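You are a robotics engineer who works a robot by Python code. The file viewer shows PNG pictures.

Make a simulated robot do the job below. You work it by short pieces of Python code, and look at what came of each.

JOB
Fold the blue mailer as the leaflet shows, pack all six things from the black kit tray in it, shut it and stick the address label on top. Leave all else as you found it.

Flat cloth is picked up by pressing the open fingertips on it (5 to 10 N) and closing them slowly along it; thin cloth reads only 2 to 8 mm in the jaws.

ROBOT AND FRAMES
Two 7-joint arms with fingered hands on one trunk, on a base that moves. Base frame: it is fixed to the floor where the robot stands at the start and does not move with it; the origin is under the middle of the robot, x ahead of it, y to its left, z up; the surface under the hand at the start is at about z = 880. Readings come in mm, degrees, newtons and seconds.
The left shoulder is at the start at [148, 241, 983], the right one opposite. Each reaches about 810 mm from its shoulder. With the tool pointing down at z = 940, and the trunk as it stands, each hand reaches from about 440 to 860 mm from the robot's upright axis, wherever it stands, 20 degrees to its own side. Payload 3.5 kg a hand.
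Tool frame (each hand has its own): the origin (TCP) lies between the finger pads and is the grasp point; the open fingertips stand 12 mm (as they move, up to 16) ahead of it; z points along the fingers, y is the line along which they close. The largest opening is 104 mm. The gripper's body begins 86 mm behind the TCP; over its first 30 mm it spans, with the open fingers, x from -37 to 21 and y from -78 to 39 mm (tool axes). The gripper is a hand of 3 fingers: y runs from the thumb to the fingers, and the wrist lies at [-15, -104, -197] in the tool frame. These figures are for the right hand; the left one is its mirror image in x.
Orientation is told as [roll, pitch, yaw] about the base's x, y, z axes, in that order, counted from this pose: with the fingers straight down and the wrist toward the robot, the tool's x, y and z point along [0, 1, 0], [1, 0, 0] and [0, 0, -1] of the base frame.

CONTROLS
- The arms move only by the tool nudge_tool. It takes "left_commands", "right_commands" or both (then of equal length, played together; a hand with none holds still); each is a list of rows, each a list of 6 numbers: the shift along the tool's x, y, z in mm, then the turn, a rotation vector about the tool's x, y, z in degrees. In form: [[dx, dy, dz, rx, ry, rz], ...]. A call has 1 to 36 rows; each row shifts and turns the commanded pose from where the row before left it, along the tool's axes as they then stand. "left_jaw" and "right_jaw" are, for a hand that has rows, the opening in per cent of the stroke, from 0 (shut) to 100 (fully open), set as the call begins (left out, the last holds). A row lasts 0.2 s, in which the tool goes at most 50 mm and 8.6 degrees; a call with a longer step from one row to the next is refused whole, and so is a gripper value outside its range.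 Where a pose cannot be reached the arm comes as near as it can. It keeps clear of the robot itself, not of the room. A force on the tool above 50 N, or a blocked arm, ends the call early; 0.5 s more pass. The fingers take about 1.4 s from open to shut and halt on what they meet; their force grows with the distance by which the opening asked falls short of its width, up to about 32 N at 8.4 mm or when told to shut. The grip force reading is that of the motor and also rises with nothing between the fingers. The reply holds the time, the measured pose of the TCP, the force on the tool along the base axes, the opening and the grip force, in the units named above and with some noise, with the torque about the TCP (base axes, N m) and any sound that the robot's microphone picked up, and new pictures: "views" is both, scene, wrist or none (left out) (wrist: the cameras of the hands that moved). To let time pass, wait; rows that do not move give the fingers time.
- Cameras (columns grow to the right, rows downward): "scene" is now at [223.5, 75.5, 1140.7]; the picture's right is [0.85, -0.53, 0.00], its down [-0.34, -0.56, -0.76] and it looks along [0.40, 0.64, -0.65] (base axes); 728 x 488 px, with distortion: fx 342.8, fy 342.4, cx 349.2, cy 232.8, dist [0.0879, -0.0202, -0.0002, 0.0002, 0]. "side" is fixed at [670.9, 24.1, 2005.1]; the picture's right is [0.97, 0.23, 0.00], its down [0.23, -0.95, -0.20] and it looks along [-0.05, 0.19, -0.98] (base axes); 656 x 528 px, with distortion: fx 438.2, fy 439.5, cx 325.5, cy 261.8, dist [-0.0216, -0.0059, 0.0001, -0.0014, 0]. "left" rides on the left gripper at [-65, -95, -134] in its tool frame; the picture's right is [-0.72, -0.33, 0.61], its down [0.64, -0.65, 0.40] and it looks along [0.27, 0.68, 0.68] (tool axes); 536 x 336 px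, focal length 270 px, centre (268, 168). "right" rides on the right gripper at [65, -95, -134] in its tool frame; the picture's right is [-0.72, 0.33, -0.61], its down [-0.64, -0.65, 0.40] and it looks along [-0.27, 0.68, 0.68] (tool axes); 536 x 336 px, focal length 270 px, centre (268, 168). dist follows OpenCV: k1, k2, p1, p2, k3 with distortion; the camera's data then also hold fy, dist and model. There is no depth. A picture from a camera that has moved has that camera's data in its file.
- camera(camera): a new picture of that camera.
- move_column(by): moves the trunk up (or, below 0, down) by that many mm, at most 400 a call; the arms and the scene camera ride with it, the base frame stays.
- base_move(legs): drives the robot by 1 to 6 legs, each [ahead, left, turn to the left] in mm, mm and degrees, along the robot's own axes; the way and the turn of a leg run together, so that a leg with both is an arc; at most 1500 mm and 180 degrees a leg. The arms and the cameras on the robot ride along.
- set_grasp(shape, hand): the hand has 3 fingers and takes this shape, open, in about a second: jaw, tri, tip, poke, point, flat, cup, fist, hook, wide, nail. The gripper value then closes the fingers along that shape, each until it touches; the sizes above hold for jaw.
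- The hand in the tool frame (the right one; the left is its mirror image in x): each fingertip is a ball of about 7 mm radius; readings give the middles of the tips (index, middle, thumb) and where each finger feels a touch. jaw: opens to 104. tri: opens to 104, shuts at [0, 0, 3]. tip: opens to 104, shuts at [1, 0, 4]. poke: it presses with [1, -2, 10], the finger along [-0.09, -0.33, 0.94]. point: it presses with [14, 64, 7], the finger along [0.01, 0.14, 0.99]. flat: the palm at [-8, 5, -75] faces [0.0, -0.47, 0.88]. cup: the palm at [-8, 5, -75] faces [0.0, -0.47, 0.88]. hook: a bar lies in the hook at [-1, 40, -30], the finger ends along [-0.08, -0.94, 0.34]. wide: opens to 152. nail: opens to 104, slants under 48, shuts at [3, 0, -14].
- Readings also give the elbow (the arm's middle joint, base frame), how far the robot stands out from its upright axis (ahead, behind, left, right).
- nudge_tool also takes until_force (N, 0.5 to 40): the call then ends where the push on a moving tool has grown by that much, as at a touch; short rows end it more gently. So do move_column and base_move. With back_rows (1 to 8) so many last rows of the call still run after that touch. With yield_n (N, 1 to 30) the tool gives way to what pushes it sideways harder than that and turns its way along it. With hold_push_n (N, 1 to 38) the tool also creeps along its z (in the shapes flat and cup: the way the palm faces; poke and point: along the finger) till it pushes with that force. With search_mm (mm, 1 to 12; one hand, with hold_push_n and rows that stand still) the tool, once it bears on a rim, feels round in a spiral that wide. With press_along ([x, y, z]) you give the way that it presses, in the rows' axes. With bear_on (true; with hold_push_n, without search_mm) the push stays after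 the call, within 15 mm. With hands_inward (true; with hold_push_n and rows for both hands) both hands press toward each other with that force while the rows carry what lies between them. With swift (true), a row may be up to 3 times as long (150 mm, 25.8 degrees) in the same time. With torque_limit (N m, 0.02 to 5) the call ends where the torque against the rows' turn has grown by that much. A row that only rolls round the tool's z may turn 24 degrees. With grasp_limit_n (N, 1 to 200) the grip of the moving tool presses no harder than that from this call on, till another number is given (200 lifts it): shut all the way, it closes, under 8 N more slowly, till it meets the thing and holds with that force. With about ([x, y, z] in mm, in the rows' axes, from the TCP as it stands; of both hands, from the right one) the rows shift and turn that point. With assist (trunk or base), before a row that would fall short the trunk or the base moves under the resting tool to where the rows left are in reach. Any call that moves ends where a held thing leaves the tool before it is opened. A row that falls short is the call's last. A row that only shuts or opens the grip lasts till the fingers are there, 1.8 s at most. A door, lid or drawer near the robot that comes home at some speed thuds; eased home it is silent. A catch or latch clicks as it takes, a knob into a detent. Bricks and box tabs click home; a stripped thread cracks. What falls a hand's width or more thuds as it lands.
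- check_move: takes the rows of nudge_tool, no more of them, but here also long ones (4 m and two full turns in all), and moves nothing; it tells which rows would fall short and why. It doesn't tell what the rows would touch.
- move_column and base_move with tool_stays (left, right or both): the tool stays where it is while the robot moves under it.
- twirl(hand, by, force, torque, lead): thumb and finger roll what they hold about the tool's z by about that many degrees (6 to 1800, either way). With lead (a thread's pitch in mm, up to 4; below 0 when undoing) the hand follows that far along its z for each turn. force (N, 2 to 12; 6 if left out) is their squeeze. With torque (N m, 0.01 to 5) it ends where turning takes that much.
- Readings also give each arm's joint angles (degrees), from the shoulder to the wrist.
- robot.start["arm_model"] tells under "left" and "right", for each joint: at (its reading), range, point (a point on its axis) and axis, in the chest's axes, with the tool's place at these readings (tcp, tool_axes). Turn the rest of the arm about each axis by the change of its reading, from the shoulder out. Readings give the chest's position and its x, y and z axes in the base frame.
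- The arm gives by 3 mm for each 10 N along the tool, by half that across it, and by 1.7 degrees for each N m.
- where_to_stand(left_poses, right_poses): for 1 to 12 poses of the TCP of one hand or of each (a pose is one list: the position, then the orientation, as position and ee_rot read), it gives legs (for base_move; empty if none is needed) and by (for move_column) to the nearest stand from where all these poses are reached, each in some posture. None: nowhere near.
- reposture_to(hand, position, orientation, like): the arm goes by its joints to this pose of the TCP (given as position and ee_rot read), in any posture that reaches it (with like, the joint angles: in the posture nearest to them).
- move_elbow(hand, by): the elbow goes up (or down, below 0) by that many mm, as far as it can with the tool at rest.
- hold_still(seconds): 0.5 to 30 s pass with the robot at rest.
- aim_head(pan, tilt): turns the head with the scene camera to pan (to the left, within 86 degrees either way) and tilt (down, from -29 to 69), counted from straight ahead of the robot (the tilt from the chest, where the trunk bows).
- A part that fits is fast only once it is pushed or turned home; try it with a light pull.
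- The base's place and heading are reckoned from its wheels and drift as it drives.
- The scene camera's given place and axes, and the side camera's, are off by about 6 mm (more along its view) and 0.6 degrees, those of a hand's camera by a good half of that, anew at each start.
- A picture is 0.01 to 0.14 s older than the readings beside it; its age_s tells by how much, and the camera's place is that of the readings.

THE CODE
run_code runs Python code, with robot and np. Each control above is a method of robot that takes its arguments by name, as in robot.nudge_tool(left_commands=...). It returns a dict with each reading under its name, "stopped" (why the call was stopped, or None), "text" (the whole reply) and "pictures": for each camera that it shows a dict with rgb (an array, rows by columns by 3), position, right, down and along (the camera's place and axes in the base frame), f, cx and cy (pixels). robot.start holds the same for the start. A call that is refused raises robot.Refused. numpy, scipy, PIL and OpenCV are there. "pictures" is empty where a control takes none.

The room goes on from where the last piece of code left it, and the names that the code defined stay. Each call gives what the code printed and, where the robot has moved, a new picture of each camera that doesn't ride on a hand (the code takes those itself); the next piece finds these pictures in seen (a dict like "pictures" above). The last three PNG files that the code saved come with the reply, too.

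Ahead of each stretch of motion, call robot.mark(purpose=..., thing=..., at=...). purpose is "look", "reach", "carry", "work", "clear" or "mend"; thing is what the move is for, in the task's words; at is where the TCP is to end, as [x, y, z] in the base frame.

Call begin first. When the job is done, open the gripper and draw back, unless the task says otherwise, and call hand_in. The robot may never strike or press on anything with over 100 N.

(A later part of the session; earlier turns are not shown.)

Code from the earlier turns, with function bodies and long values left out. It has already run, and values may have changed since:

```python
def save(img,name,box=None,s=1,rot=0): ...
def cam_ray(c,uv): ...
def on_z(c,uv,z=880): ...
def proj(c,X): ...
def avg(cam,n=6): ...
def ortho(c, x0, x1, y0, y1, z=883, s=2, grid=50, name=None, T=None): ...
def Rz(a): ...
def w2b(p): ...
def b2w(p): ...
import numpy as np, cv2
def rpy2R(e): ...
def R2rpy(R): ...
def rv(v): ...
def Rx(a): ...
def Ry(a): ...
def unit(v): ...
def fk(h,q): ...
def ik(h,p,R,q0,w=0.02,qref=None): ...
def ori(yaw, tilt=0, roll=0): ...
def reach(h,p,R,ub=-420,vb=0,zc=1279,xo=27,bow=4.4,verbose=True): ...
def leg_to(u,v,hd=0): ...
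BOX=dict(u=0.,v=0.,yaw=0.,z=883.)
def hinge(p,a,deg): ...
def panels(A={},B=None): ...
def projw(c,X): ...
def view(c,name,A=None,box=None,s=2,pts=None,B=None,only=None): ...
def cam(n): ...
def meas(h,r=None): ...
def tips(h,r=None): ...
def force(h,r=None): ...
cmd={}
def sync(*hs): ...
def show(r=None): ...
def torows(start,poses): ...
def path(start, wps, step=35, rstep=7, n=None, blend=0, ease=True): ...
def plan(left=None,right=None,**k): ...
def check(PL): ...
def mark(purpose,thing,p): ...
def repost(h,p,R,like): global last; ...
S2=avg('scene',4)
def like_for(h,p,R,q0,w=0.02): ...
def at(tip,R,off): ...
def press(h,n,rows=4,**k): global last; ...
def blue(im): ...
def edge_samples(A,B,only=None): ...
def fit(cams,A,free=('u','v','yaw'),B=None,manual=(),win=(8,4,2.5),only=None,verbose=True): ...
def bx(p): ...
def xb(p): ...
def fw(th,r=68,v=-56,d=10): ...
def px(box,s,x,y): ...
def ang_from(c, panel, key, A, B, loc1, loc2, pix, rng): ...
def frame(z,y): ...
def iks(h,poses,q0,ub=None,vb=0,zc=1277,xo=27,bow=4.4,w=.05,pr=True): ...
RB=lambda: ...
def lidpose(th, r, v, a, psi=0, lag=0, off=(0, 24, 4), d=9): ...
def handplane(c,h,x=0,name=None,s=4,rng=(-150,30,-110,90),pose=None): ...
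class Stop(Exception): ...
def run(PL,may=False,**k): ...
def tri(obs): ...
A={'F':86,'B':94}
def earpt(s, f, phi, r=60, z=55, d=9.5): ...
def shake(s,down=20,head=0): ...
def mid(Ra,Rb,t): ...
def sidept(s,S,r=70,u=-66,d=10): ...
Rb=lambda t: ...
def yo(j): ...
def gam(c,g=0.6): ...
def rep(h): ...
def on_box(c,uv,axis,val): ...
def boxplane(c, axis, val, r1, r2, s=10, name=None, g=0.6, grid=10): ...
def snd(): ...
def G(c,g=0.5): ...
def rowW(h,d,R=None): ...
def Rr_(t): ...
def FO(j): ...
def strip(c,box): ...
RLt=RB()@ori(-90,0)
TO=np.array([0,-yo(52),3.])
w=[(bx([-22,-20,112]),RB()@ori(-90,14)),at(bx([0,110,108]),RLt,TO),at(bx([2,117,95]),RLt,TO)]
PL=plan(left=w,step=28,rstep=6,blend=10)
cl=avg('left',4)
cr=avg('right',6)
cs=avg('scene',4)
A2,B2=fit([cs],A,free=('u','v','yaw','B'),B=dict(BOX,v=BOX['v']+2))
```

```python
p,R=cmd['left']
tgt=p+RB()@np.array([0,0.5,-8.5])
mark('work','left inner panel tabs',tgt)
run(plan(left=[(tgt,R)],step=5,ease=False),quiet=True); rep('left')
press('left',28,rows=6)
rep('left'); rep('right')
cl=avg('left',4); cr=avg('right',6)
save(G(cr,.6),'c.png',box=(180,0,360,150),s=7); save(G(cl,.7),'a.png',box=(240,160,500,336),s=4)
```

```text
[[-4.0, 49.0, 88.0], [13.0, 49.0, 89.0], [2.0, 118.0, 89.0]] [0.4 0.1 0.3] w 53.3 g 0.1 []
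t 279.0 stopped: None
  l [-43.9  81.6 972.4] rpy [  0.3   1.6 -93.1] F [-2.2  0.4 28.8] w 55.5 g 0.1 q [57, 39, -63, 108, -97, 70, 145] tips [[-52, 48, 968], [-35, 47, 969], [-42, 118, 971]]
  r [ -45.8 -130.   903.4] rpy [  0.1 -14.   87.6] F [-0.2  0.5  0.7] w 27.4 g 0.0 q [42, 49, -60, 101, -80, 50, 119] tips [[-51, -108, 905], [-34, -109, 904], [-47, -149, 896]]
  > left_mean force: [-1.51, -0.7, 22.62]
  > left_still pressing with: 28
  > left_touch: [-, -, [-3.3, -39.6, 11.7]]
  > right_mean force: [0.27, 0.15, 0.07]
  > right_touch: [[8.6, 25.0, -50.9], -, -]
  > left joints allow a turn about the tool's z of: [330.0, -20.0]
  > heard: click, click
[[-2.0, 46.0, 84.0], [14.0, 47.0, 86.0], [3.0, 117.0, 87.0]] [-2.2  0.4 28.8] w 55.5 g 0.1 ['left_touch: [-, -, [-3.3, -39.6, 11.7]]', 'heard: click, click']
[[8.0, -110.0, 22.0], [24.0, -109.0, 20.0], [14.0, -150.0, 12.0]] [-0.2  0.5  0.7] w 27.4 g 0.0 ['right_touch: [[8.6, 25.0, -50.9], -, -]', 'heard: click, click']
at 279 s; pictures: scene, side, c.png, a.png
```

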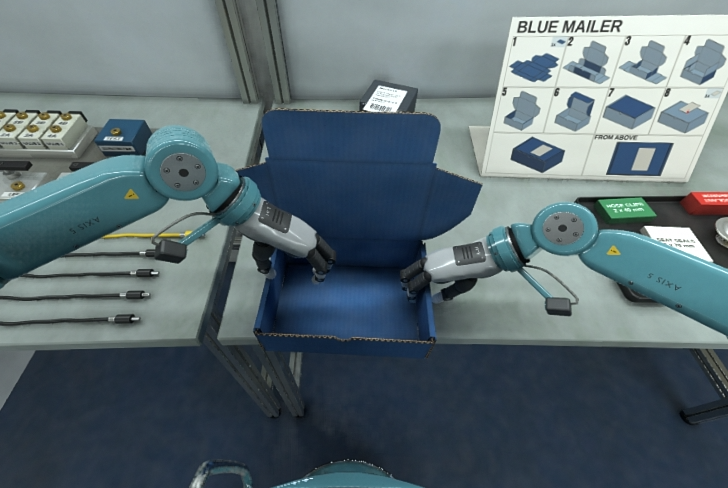

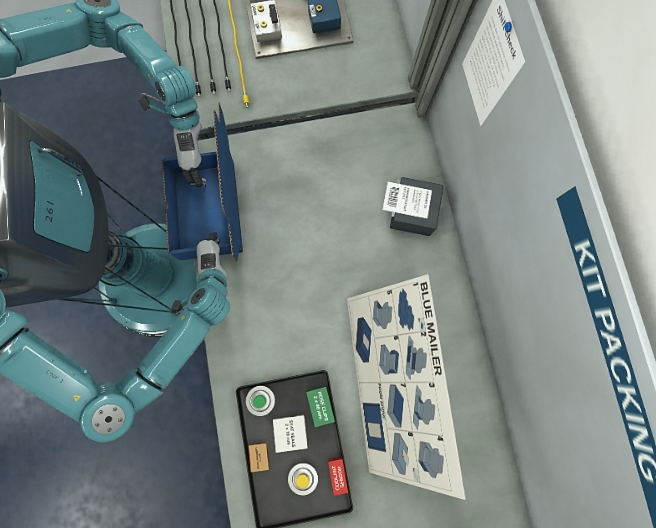

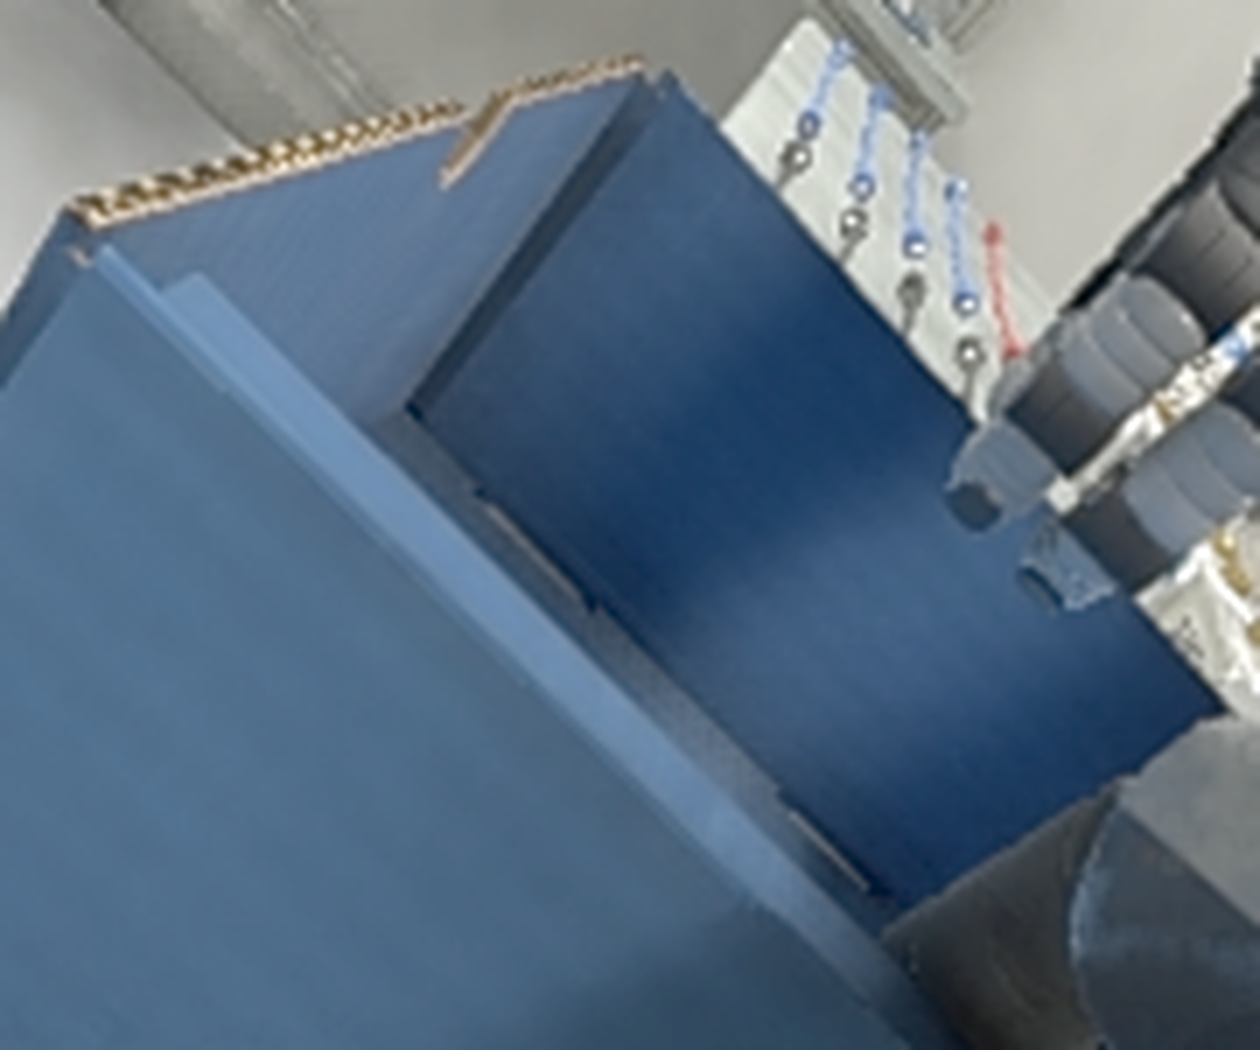

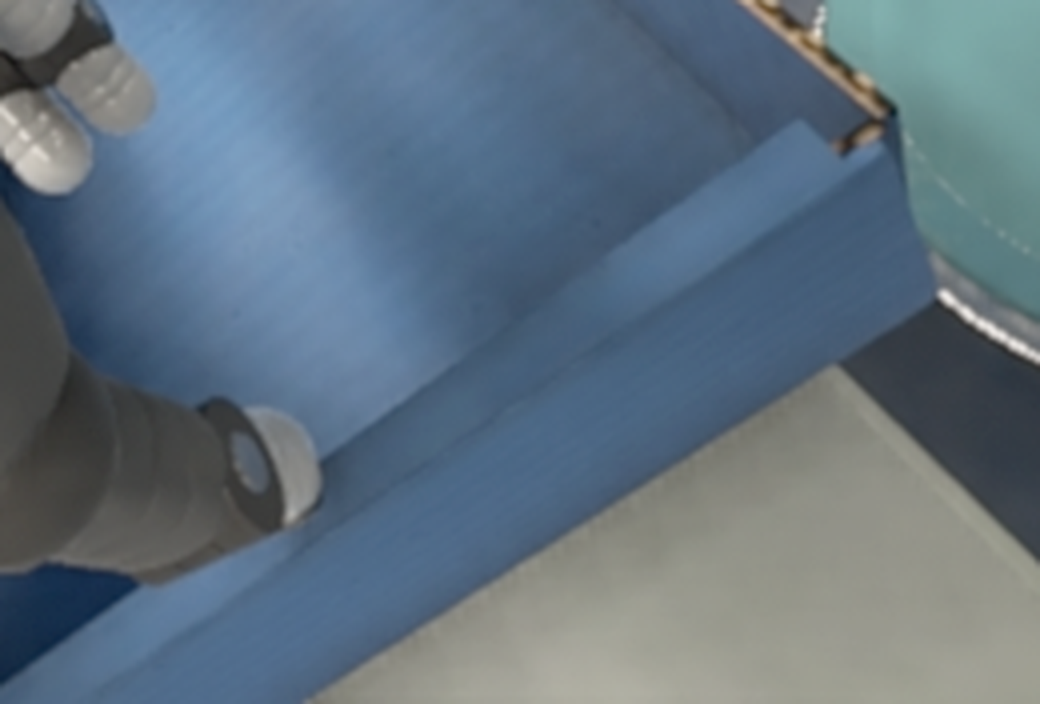

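```python
cr0=avg('right',10); cl0=avg('left',4)
p,R=meas('left'); cmd['left']=(p-[0,0,8],R)
w=[(p+[0,0,15],R),(p+RB()@np.array([-25,40,70]),RB()@ori(-80,8))]
mark('clear','left side wall',w[-1][0])
run(plan(left=w,step=22,blend=8)); sync('left','right')
cr1=avg('right',10)
im=np.concatenate([G(cr0,.6)[55:140,235:320],G(cr1,.6)[55:140,235:320]],1); save(im,'a.png',s=8)
mark('look','six things in the kit tray',meas('right')[0])
last=robot.aim_head(pan=-38,tilt=46)
cs=avg('scene',8); cd=avg('side',10)
save(G(cs,.8),'b.png',s=2); save(G(cd,.8),'c.png',box=(225,360,365,528),s=7)
```

```text
t 280.7 stopped: None
  l [ -66.   127.  1034.3] rpy [ -0.8  -9.5 -83.5] F [-0.9  0.1 -0.2] w 54.0 g 0.1 q [51, 56, -52, 121, -86, 62, 148] tips [[-68, 92, 1037], [-51, 94, 1037], [-69, 162, 1025]]
  r [ -42.6 -129.1  904.2] rpy [  0.2 -14.1  87.6] F [ 1.3 -0.5  1. ] w 29.1 g 0.1 q [42, 49, -60, 101, -80, 50, 118] tips [[-48, -108, 906], [-31, -108, 905], [-43, -148, 897]]
  > left joints allow a turn about the tool's z of: [330.0, -10.0]
at 282 s; pictures: scene, side, a.png, b.png, c.png
```

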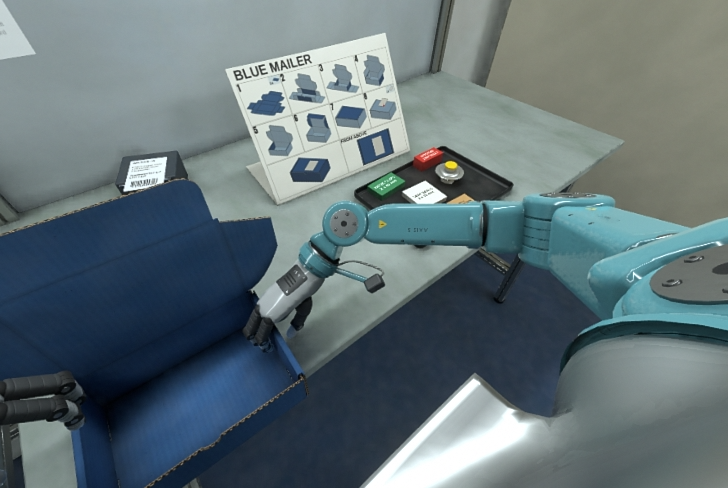

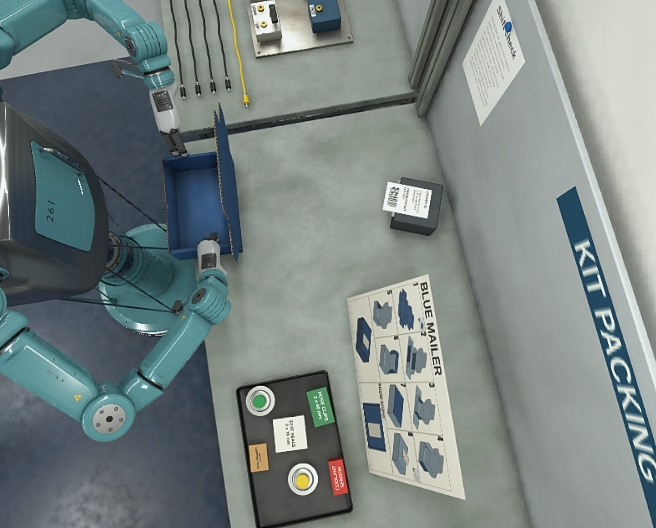

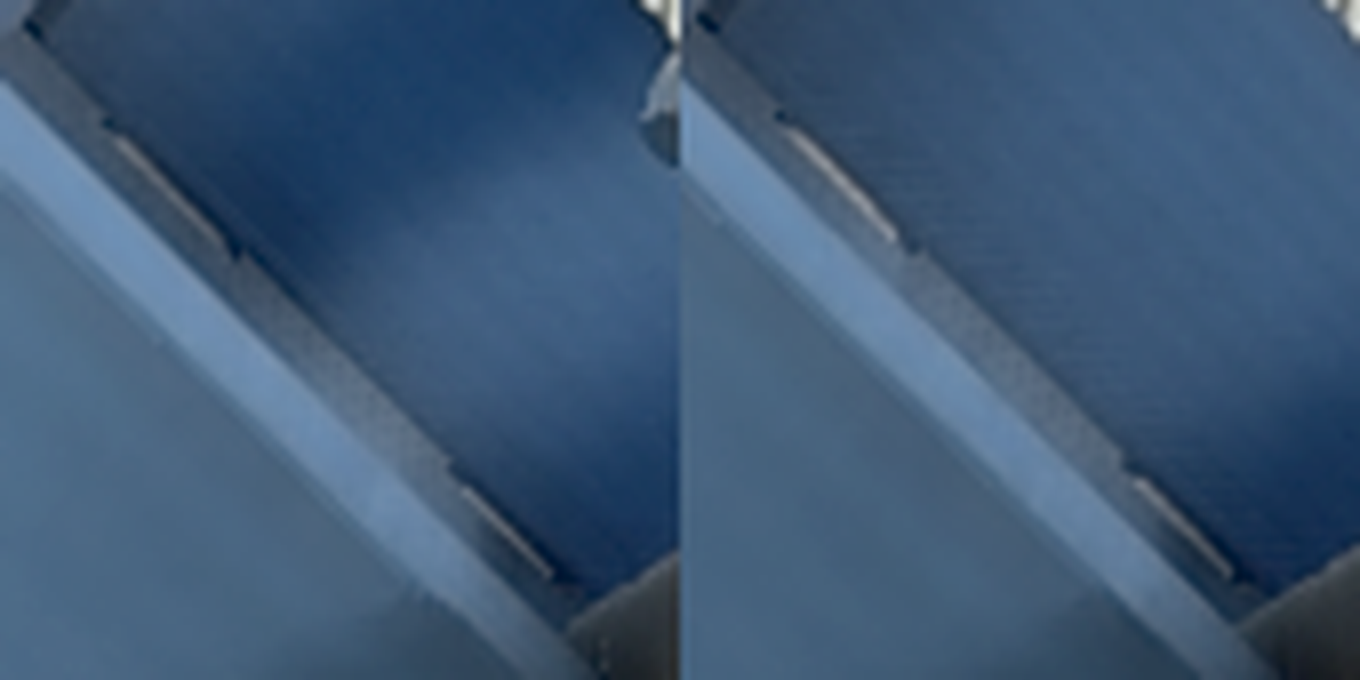

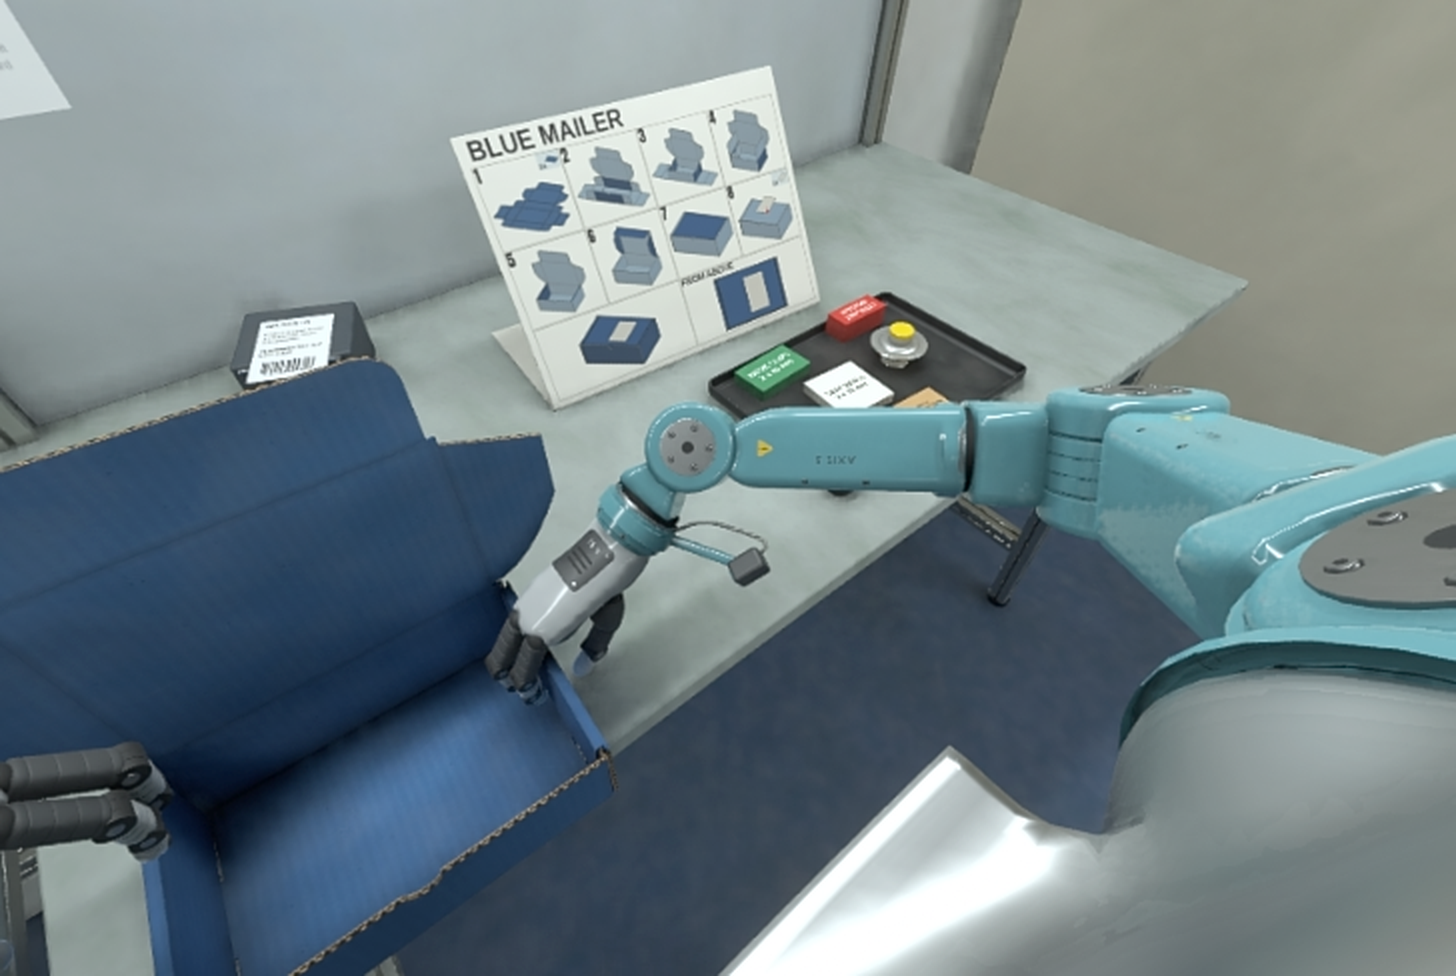

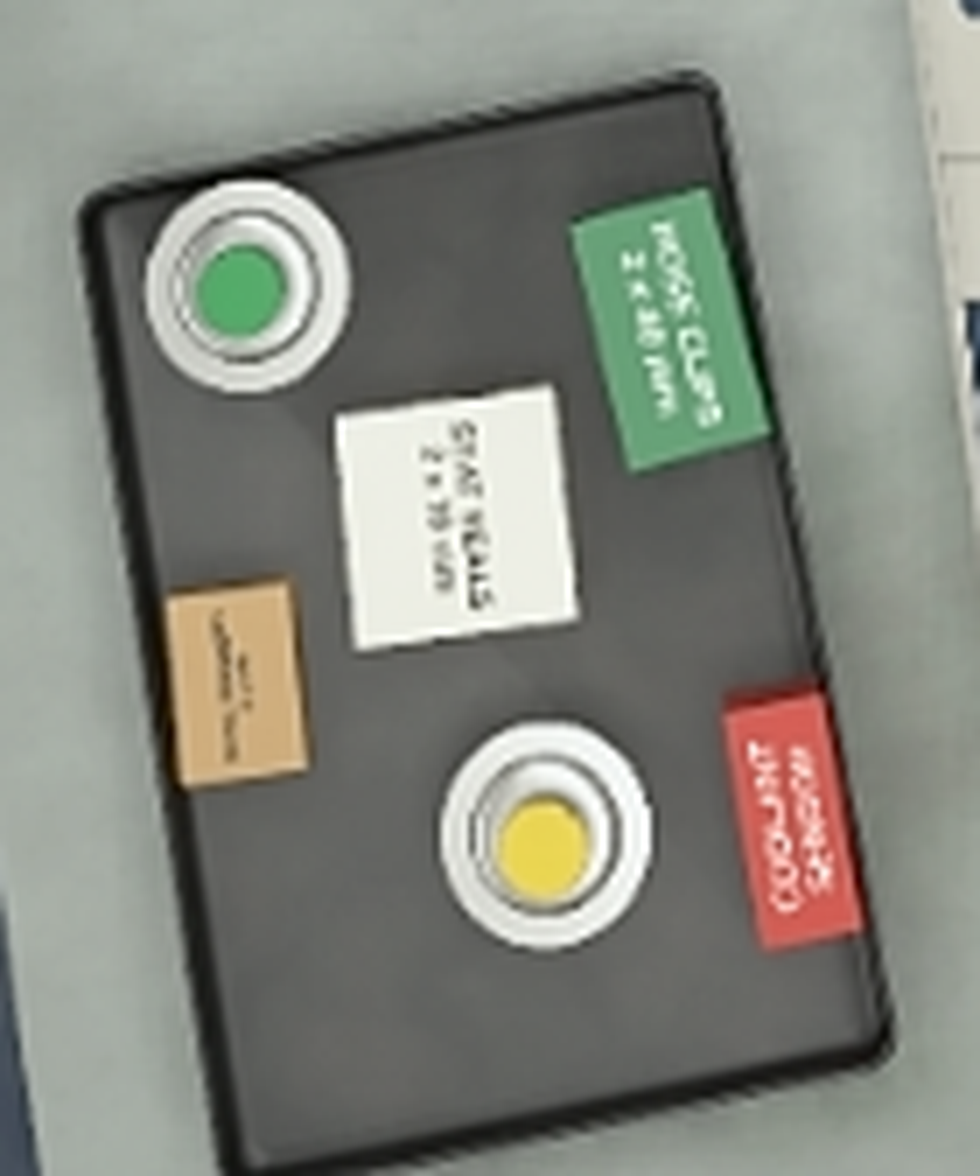

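```python
CS_A=cs; CD_A=cd
save(G(cs,.8),'a.png',box=(345,135,525,215),s=8)
save(G(S2 if isinstance(S2,dict) else cs,.8),'b.png',s=2)
print(np.round(b2w(cs['position'])),np.round(b2w(cd['position'])))
print(tri.__doc__, on_z.__doc__)
uv=px((225,360,365,528),7,575,228); print(uv, on_z(cd,uv,905))
```

```text
[-326.  -54. 1433.] [ 186. -421. 2005.]
None None
[306.71428571 392.14285714] [[650.60530235 -85.65481985 905.        ]]
at 282 s; pictures: a.png, b.png
```

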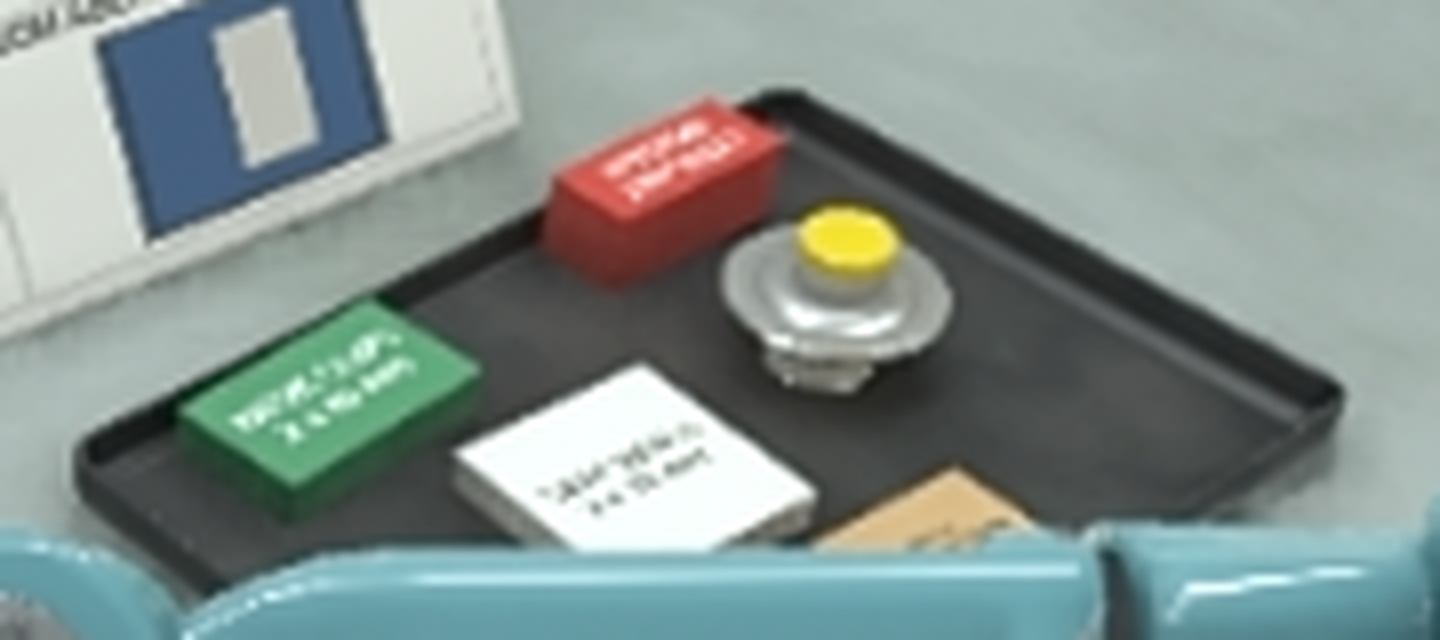

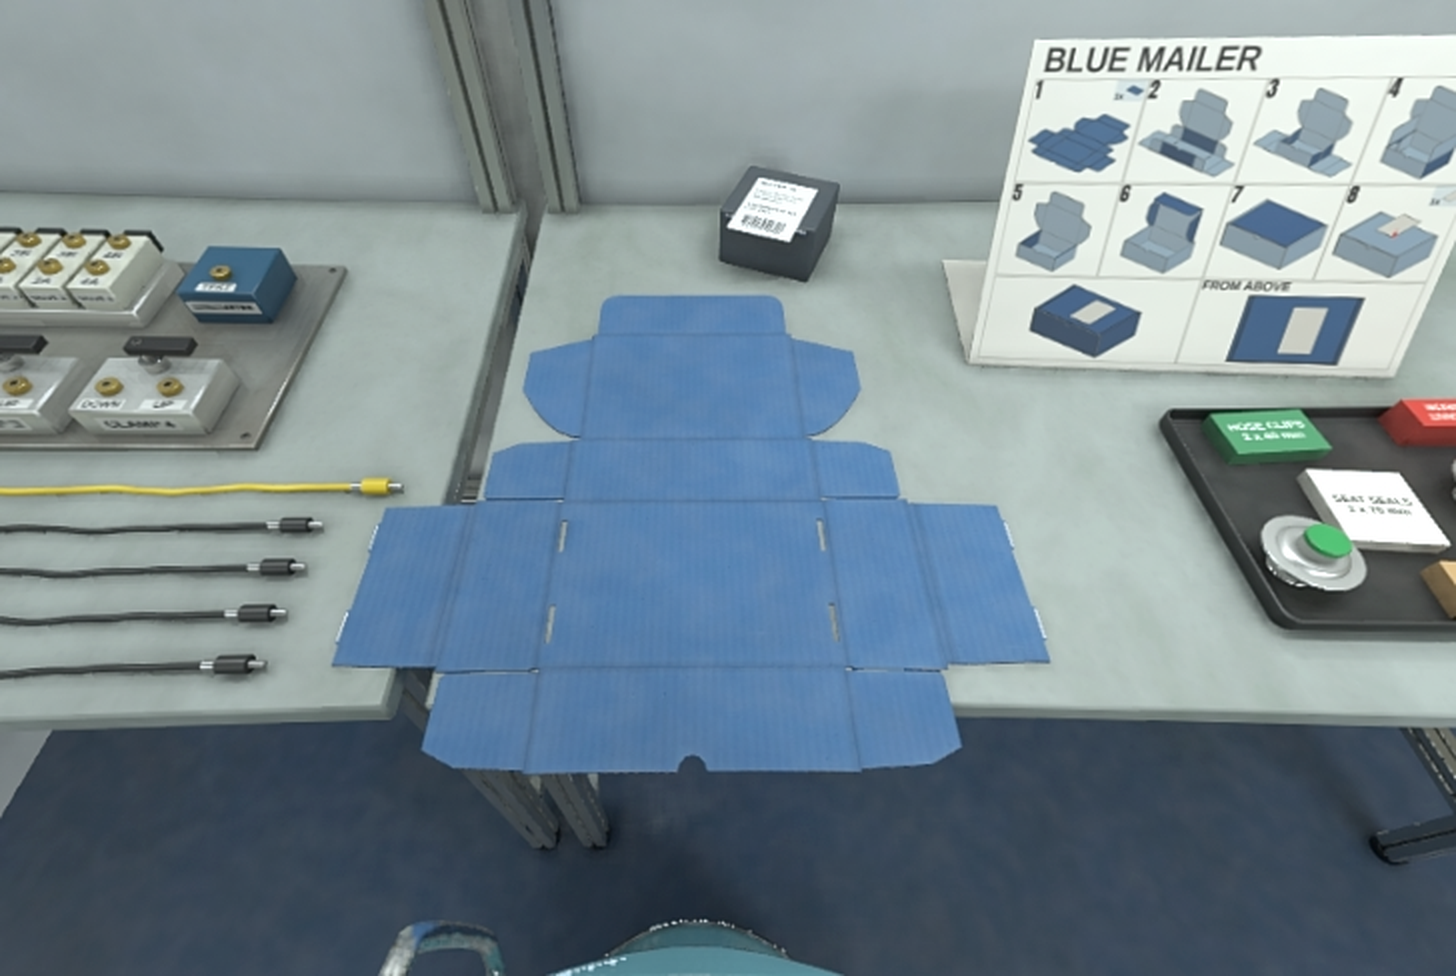

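```python
bD=(225,360,365,528); bS=(345,135,525,215)
def T2(d,s):
    r=tri([(CD_A,px(bD,7,*d)),(CS_A,px(bS,8,*s))]); return r
pairs={'g1':((572,228),(297,490)),'g2':((710,187),(178,412)),'g3':((770,432),(368,298)),'g4':((630,472),(482,370)),
'w2':((555,383),(453,455)),'w3':((581,619),(642,363)),'w4':((357,652),(819,494)),
'r1':((723,713),(622,221)),'r2':((825,692),(553,178)),'r3':((862,929),(712,97)),'r4':((764,951),(786,139)),
'ycap':((543,851),(850,237)),'ydisc':((547,833),(836,290)),'b3':((310,770),(955,467)),'rimBL':((708,80),(78,460)),'rimBR':((888,1050),(785,92))}
for k,(d,s) in pairs.items(): print(k,T2(d,s))
def tz(d,z): return b2w(on_z(CD_A,px(bD,7,*d),z)[0])
```

```text
g1 [ 123.90193615 -508.24315242  904.26302041]
g2 [ 173.47098021 -503.71911919  904.97458407]
g3 [ 178.20599519 -586.74287035  907.73543644]
g4 [ 129.20879058 -590.14141507  907.06230984]
w2 [ 108.66921433 -557.81916765  902.56703952]
w3 [ 103.71097776 -634.31750387  904.18011778]
w4 [  27.7670112  -630.09925082  903.25891616]
r1 [ 146.60158815 -668.4677903   919.34697112]
r2 [ 180.2936292  -669.94770699  917.22453151]
r3 [ 178.14533172 -743.20757569  920.15416083]
r4 [ 145.42865241 -743.46566742  920.14516112]
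ycap [  81.50609502 -695.18726387  936.85784056]
ydisc [  81.69582682 -695.22780149  916.98732986]
b3 [   6.8798218  -662.62465741  910.44090976]
rimBL [ 179.38304356 -468.72383975  899.74778448]
rimBR [ 179.27468448 -785.75322499  905.05520569]
at 282 s; pictures: none, as the robot has not moved
```

```python
sync('left','right')
p,R=cmd['right']; print(np.round(xb(p),1))
mark('reach','mailer',p)
run(plan(right=[(p+[0,4,1],R)],step=2,ease=False),rj=0,quiet=True,grasp_limit_n=18)
last=robot.nudge_tool(right_commands=[[0]*6]); rep('right')
p,R=cmd['right']
loc=xb(p); Rl_=RB().T@R
BOX.update(u=5.,v=-215.,yaw=0.)
tgt=bx(loc); 
PL=plan(right=[(tgt,Rl_)],left=[(np.array([-95,290,1020.]),ori(-45,25))],step=22,rstep=5)
mark('carry','mailer',tgt)
if check(PL): run(PL)
rep('right')
cs=avg('scene',4); cd=avg('side',4)
A2,B2=fit([cs],A,free=('u','v','yaw','B'),B=BOX,win=(14,8,4,2.5)); view(cs,'a.png',A2,s=2,B=B2)
A3,B3=fit([cd],A,free=('u','v','yaw','B'),B=BOX,win=(8,4,2.5))
```

```text
[  17.  -129.9   20.7]
[[8.0, -117.0, 20.0], [26.0, -118.0, 21.0], [14.0, -137.0, 18.0]] [-0.1 -0.4  0.2] w 4.0 g 18.2 ['right_touch: [[7.2, 3.7, 3.0], [-10.9, 3.0, 2.7], [-0.2, -5.4, 3.7]]']
check(12 rows): every row is in reach
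t 287.2 stopped: None
  l [ -94.1  291.3 1022.3] rpy [  0.3 -25.1 -45.4] F [ 0.5 -0.9  0.5] w 54.0 g 0.0 q [60, 102, -90, 132, -12, 10, 78] tips [[-76, 264, 1034], [-64, 276, 1035], [-115, 314, 1004]]
  r [  20.1 -341.3  903.9] rpy [  0.2 -13.7  91. ] F [-0.7  0.4  0.2] w 3.4 g 18.0 q [49, 51, -52, 58, -62, 82, 79] tips [[13, -333, 902], [30, -332, 901], [21, -351, 898]]
  > right_touch: [[6.1, 3.1, 2.7], [-11.3, 2.5, 3.0], [0.8, -6.6, 3.8]]
  > left joints allow a turn about the tool's z of: [210.0, -30.0]
  > right joints allow a turn about the tool's z of: [60.0, -270.0]
[[8.0, -118.0, 18.0], [25.0, -117.0, 18.0], [16.0, -136.0, 15.0]] [-0.7  0.4  0.2] w 3.4 g 18.0 ['right_touch: [[6.1, 3.1, 2.7], [-11.3, 2.5, 3.0], [0.8, -6.6, 3.8]]']
fit {'u': -0.4, 'v': -217.1, 'yaw': 1.1, 'B': 85.9} n [152] med 0.63
fit {'u': -2.3, 'v': -221.1, 'yaw': 2.7, 'B': 85.7} n [220] med 1.11
at 287 s; pictures: scene, side, a.png
```

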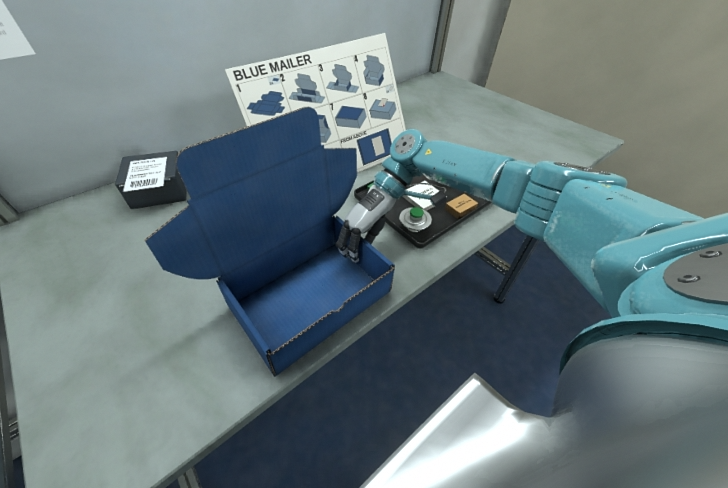

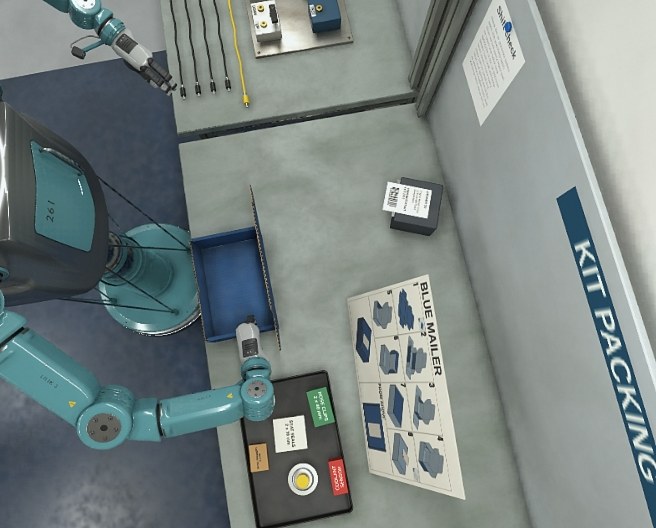

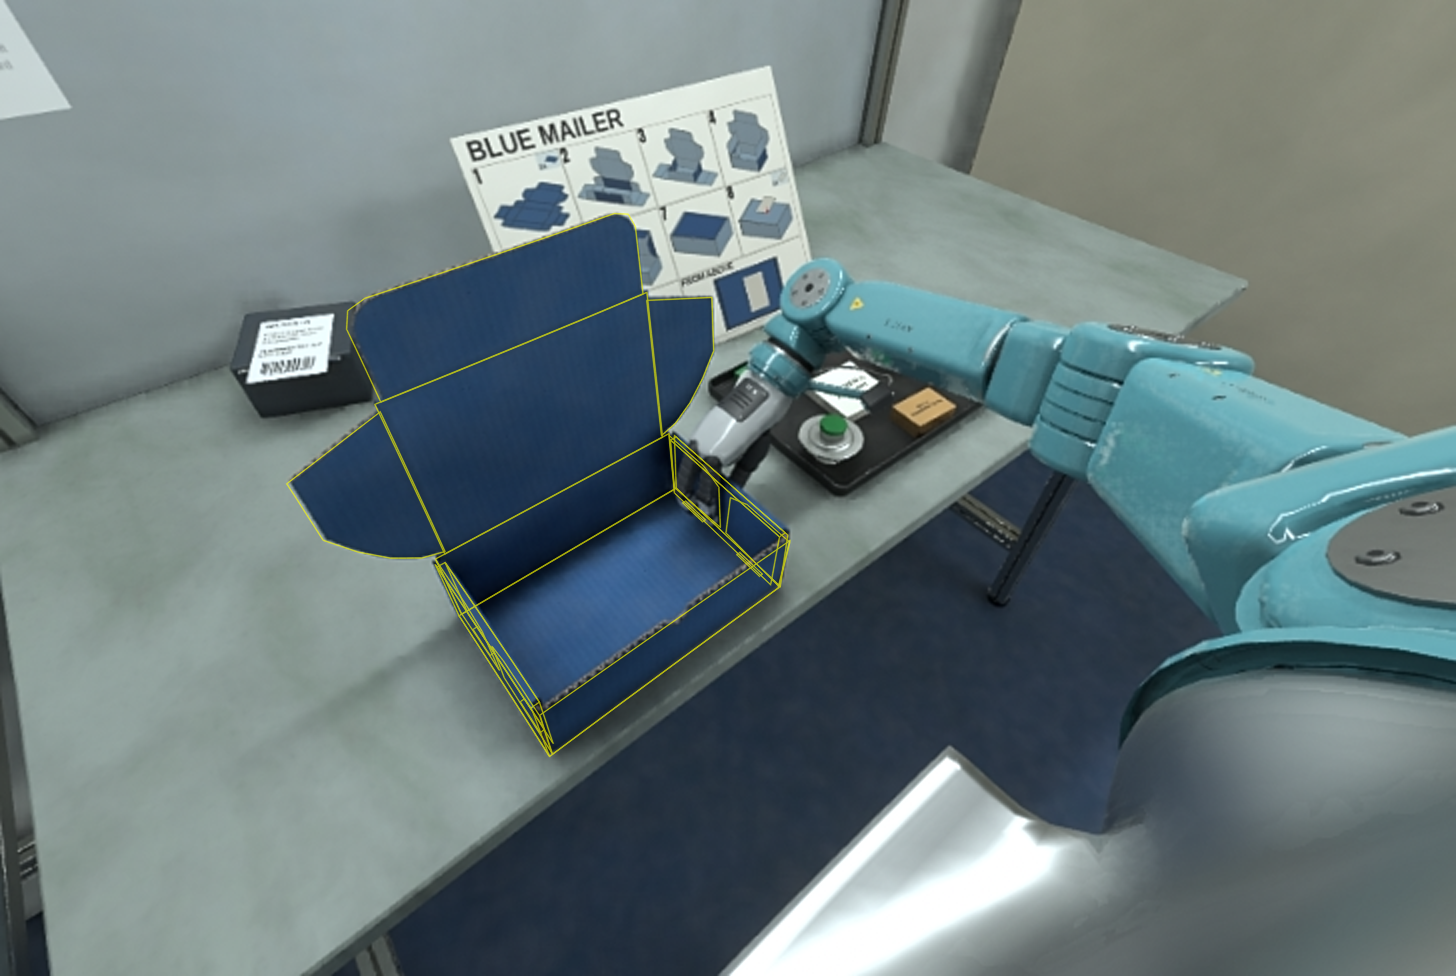

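```python
BOX.update(u=0.,v=-219.,yaw=1.8)
p,R=cmd['right']
mark('clear','mailer',np.array([80,-490,1030.]))
run(plan(right=[(p+[0,1,2],R)],n=2,ease=False),rj=36,quiet=True,grasp_limit_n=200); rep('right')
w=[(p+[-2,3,50],R),(p+[-4,0,100],R),(np.array([5,-440,1025.]),ori(55,8)),(np.array([80,-490,1030.]),ori(0,0))]
PL=plan(right=w,step=30,rstep=8,blend=15)
if check(PL): run(PL,rj=50)
print(leg_to(-440,-240,0))
```

```text
[[9.0, -108.0, 23.0], [29.0, -109.0, 23.0], [16.0, -136.0, 17.0]] [ 1.  -0.2  0.3] w 10.9 g 0.1 []
check(17 rows): every row is in reach
t 293.1 stopped: None
  l [ -94.4  291.  1022.2] rpy [  0.4 -25.  -45.4] F [ 0.1 -0.3 -0.2] w 54.0 g 0.1 q [60, 102, -89, 132, -13, 10, 79] tips [[-76, 264, 1033], [-64, 276, 1034], [-115, 314, 1004]]
  r [  78.  -490.  1030.9] rpy [-0.1 -0.2  0.1] F [-0.1 -0.7 -0.2] w 49.3 g 0.0 q [30, 43, 10, 90, -136, 86, 173] tips [[110, -484, 1026], [111, -501, 1027], [44, -490, 1028]]
  > right joints allow a turn about the tool's z of: [10.0, -70.0]
[-4.717015210451871, -234.59600585659174, 0.0]
at 293 s; pictures: scene, side
```

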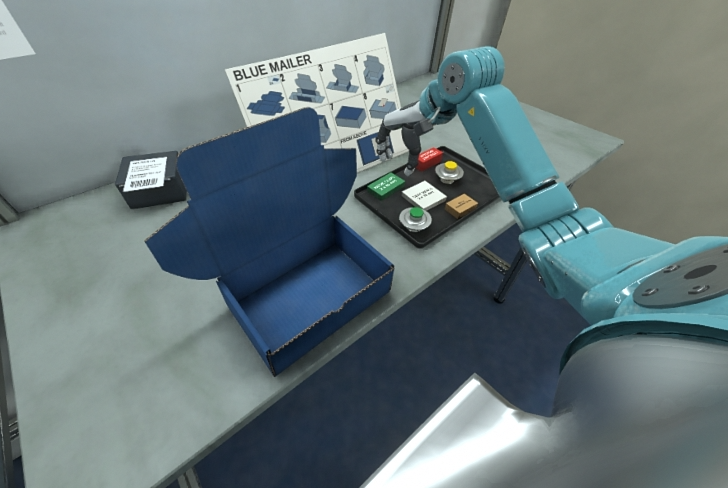

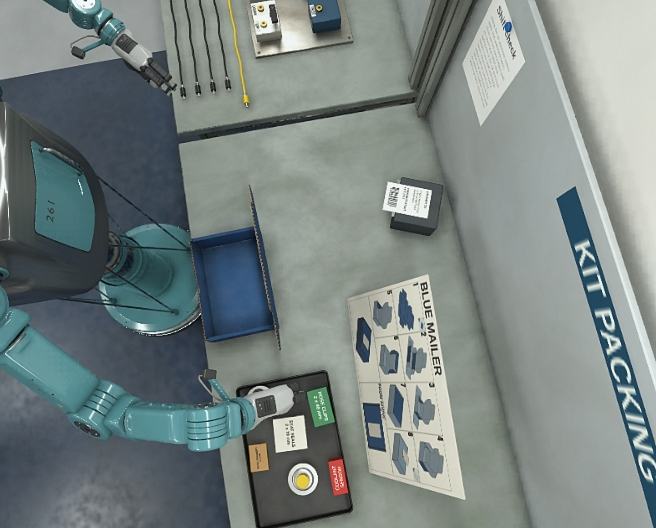

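```python
CS_B=avg('scene',8); CR_B=avg('right',6)
save(G(CR_B,.8),'a.png',s=2)
am=robot.start['arm_model']['right']
print([j['range'] for j in (am['joints'] if isinstance(am,dict) and 'joints' in am else am)] if not isinstance(am,dict) or 'joints' in am else {k:(v['range'] if isinstance(v,dict) and 'range' in v else None) for k,v in am.items()})
poses=[(np.array([163,-706,905.]),ori(0,0)),(np.array([150,-706,1010.]),ori(10,0)),(np.array([60,-450,1020.]),ori(55,0)),(np.array([0,-219,1000.]),ori(90,0)),(np.array([0,-219,905.]),ori(90,0)),
(np.array([82,-695,925.]),ori(20,0)),(np.array([35,-155,930.]),ori(75,0)),(np.array([10,-505,925.]),ori(40,0)),(np.array([66,-593,895.]),ori(-4,0)),(np.array([0,-281,900.]),ori(0,0)),(np.array([0,-281,1000.]),ori(0,0)),(np.array([-15,-633,900.]),ori(0,0))]
for zc in (1277,1400):
  for q0 in (last['right_joint angles'],[70,50,-90,110,-20,0,90]):
    print(zc,q0); iks('right',poses,q0,ub=-440,vb=-240,zc=zc)
```

```text
{'at': None, 'range': None, 'point': None, 'axis': None, 'slides': None, 'tcp': None, 'tool_axes': None}
1277 [30.4, 42.8, 9.9, 90.1, -136.3, 85.9, 172.8]
[  43   30    0   55 -146   62  162] 0.1 elbow [-206 -631 1091] wrist [  59 -721 1102]
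[  48   36    0   66 -138   80  157] 0.0 elbow [-203 -657 1119] wrist [  50 -739 1207]
[  39   27  -13  101 -122   95  153] 0.0 elbow [-215 -611 1068] wrist [  13 -544 1217]
[  46    4  -35   92 -124   95  142] 0.0 elbow [-174 -483 1066] wrist [  15 -323 1197]
[  39    5  -38   84 -127   84  132] 0.0 elbow [-203 -487 1040] wrist [  15 -323 1102]
[  27   39    5   77 -126   74  148] 0.0 elbow [-276 -671 1071] wrist [ -11 -745 1122]
[  42   -8  -36   76 -142   80  146] 0.0 elbow [-192 -424 1056] wrist [  23 -260 1127]
[  15   21    4  110 -136   89  149] 0.1 elbow [-314 -589 1004] wrist [ -60 -584 1122]
[  18   12   14   99 -162   79  170] 12.4 elbow [-298 -552  997] wrist [ -42 -616 1090]
[   4   -9   -4  112 -162   71  170] 100.3 elbow [-367 -432  978] wrist [ -98 -423 1054]
[  13  -12   -2  123 -162   91  170] 112.6 elbow [-323 -418  987] wrist [ -95 -436 1149]
[   7   10   26  113 -157   85  161] 0.0 elbow [-354 -548  983] wrist [-119 -648 1097]
1277 [70, 50, -90, 110, -20, 0, 90]
[ 63  52 -70  56  75 -39   3] 0.5 elbow [-211 -702 1178] wrist [  58 -721 1102]
[ 71  60 -66  66  83 -52  -8] 0.0 elbow [-230 -729 1219] wrist [  50 -739 1207]
[ 71  55 -69 101  86 -57 -15] 0.0 elbow [-211 -713 1207] wrist [  13 -544 1217]
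[ 73  22 -76  92  86 -62 -26] 0.0 elbow [-120 -568 1178] wrist [  15 -323 1197]
[ 65  20 -80  84  83 -54 -35] 0.0 elbow [-136 -557 1135] wrist [  15 -323 1102]
[ 60  69 -72  77  93 -38 -20] 0.0 elbow [-278 -752 1206] wrist [ -11 -745 1122]
[ 72  10 -85  76  75 -49 -12] 0.1 elbow [-113 -502 1161] wrist [  23 -260 1127]
[ 64  68 -82 110  68 -37   6] 0.1 elbow [-270 -749 1206] wrist [ -60 -584 1122]
[ 54  64 -73 100  38 -49  57] 0.1 elbow [-267 -739 1180] wrist [ -39 -601 1092]
[ 54  22 -81 108  16 -89  80] 0.1 elbow [-168 -569 1092] wrist [-104 -296 1097]
[  63   21  -73  117   27 -102   78] 0.0 elbow [-141 -565 1130] wrist [-104 -296 1197]
[ 52  81 -80 113  35 -39  60] 0.1 elbow [-333 -774 1228] wrist [-119 -648 1097]
1400 [30.4, 42.8, 9.9, 90.1, -136.3, 85.9, 172.8]
[  54   24    2   13 -138   34  136] 6.9 elbow [-164 -603 1243] wrist [  52 -716 1104]
[  43   31    1   52 -137   62  147] 0.1 elbow [-210 -636 1214] wrist [  50 -739 1207]
[  28   25  -15   91 -127   79  141] 0.0 elbow [-255 -600 1157] wrist [  13 -544 1217]
[  36    3  -36   80 -129   81  128] 0.0 elbow [-213 -479 1155] wrist [  15 -323 1197]
[  34    0  -37   61 -129   68  115] 0.0 elbow [-223 -463 1148] wrist [  15 -323 1102]
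[  28   34   -2   55 -121   55  133] 0.0 elbow [-267 -650 1181] wrist [ -11 -745 1122]
[  39  -10  -36   54 -141   60  132] 0.0 elbow [-209 -412 1168] wrist [  23 -260 1127]
[   9   21   -3   92 -135   67  139] 0.1 elbow [-340 -589 1121] wrist [ -60 -584 1122]
[  15   13    9   79 -162   54  170] 6.4 elbow [-313 -551 1115] wrist [ -40 -609 1091]
[   2   -7   -7   89 -162   47  170] 85.0 elbow [-375 -442 1098] wrist [-100 -403 1060]
[   3   -8   -5  108 -162   67  170] 97.5 elbow [-372 -435 1100] wrist [ -98 -419 1155]
[   0   15   17   93 -154   58  162] 0.0 elbow [-387 -566 1108] wrist [-119 -648 1097]
1400 [70, 50, -90, 110, -20, 0, 90]
[ 55  27 -29  14  68 -31 -39] 7.0 elbow [-166 -606 1242] wrist [  52 -715 1104]
[ 47  44 -31  52  66 -51 -23] 0.1 elbow [-220 -678 1248] wrist [  50 -739 1207]
[ 39  42 -42  91  69 -60 -28] 0.0 elbow [-239 -667 1216] wrist [  13 -544 1217]
[ 48  14 -58  80  67 -67 -43] 0.0 elbow [-177 -527 1192] wrist [  15 -323 1197]
[ 43   8 -59  61  68 -57 -58] 0.0 elbow [-193 -498 1172] wrist [  15 -323 1102]
[ 33  47 -33  55  81 -42 -41] 0.1 elbow [-268 -690 1219] wrist [ -11 -745 1122]
[ 47  -2 -60  54  57 -51 -38] 0.1 elbow [-178 -446 1188] wrist [  23 -260 1127]
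[ 20  47 -38  92  59 -44 -19] 0.1 elbow [-310 -687 1193] wrist [ -60 -584 1122]
[ 17  33 -20  79  23 -47  20] 0.1 elbow [-310 -636 1152] wrist [ -39 -601 1092]
[ 13   1 -38  88 -18 -66  43] 0.1 elbow [-326 -467 1103] wrist [-104 -296 1097]
[ 16   0 -37 106 -15 -85  36] 0.0 elbow [-311 -462 1107] wrist [-104 -296 1197]
[ -1  42 -11  93  31 -43  15] 0.1 elbow [-388 -679 1170] wrist [-119 -648 1097]
at 293 s; pictures: a.png
```

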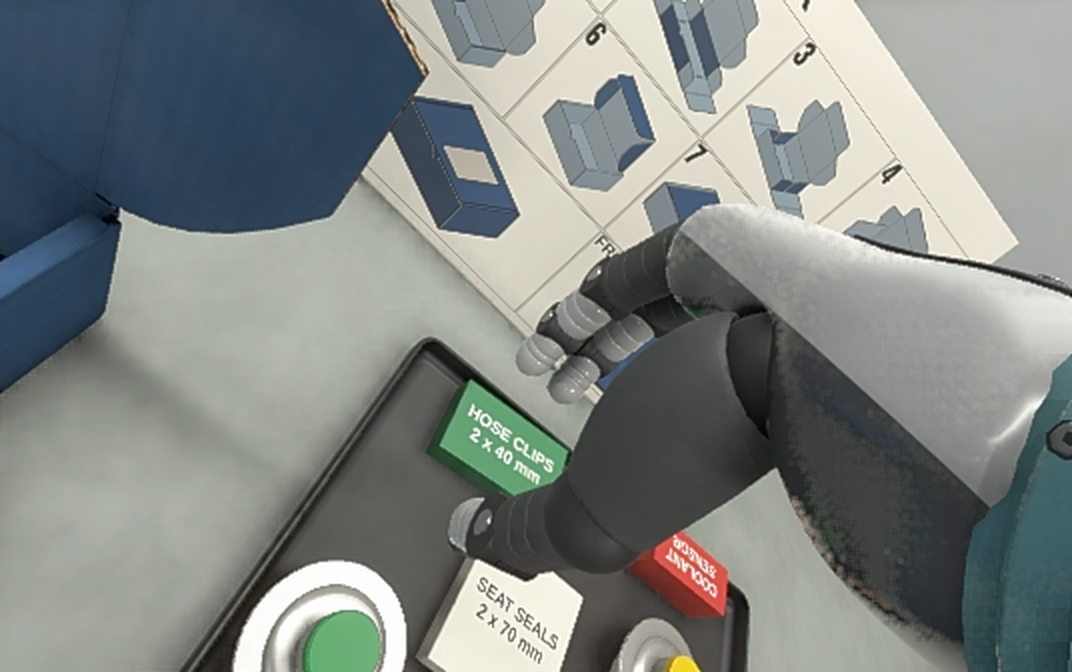

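```python
def Rg(head,lean=0): return Ry(-lean)@ori(head,0)   # lean: fingers point forward (+u), wrist toward the robot
print(np.round(Rg(90,30),2))
poses=[(np.array([120,-706,990.]),Rg(80,30)),(np.array([163,-706,897.]),Rg(89,30)),(np.array([100,-690,1000.]),Rg(89,30)),(np.array([0,-259,1000.]),Rg(92,30)),(np.array([46,-259,897.]),Rg(92,30)),
(np.array([82,-695,925.]),Rg(60,0)),(np.array([35,-155,930.]),Rg(75,0)),(np.array([66,-593,893.]),Rg(86,0)),(np.array([-22,-259,895.]),Rg(92,0)),(np.array([151,-547,893.]),Rg(93,0)),(np.array([130,-547,1000.]),Rg(93,0)),(np.array([-22,-259,1000.]),Rg(92,0)),(np.array([-15,-633,900.]),Rg(92,0)),(np.array([10,-505,925.]),Rg(70,0))]
iks('right',poses,last['right_joint angles'],ub=-380,vb=-240,zc=1277)
print(am['range'])
print(leg_to(-380,-240,0))
```

```text
[[-0.87  0.    0.5 ]
 [ 0.    1.    0.  ]
 [-0.5   0.   -0.87]]
[  28   40   18   75 -104   94   75] 0.1 elbow [-217 -682 1082] wrist [  19 -811 1159]
[  43   36    7   42 -111   87   49] 0.2 elbow [-159 -661 1105] wrist [  76 -810 1075]
[  27   40   19   81 -105  100   73] 0.1 elbow [-222 -681 1077] wrist [  13 -795 1178]
[  14   -1  -26  131 -155   98  118] 0.1 elbow [-255 -461  983] wrist [ -82 -363 1180]
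[  11    2  -24  111 -153   77  107] 0.0 elbow [-272 -477  979] wrist [ -36 -363 1077]
[  31   36   16   68 -120  100  103] 0.1 elbow [-200 -662 1073] wrist [  43 -793 1122]
[  27  -15  -28   92 -157   91  142] 0.1 elbow [-200 -391 1019] wrist [  23 -260 1127]
[  30   26    8   74 -121  108   91] 0.1 elbow [-191 -619 1046] wrist [  74 -698 1090]
[  16   -4  -20  106 -144  102  121] 0.1 elbow [-246 -452  987] wrist [  -3 -363 1092]
[  54   20   -4   41 -128  100   78] 0.3 elbow [ -99 -582 1112] wrist [ 171 -650 1090]
[  52   27   -7   66 -115  113   98] 0.1 elbow [-114 -613 1114] wrist [ 151 -650 1197]
[  29    1  -24  115 -131  111  141] 0.1 elbow [-182 -474 1013] wrist [  -3 -363 1197]
[  16   34   15   87 -111  113   88] 0.1 elbow [-258 -656 1040] wrist [   4 -737 1097]
[  14   17   12  110 -125  107  121] 0.0 elbow [-260 -576  998] wrist [ -11 -608 1122]
[[-66.0, 170.0], [-23.0, 147.0], [-147.0, 147.0], [2.0, 144.0], [-164.0, 164.0], [-115.0, 115.0], [-172.0, 172.0]]
[55.28298478954814, -234.59600585659174, 0.0]
at 293 s; pictures: none, as the robot has not moved
```

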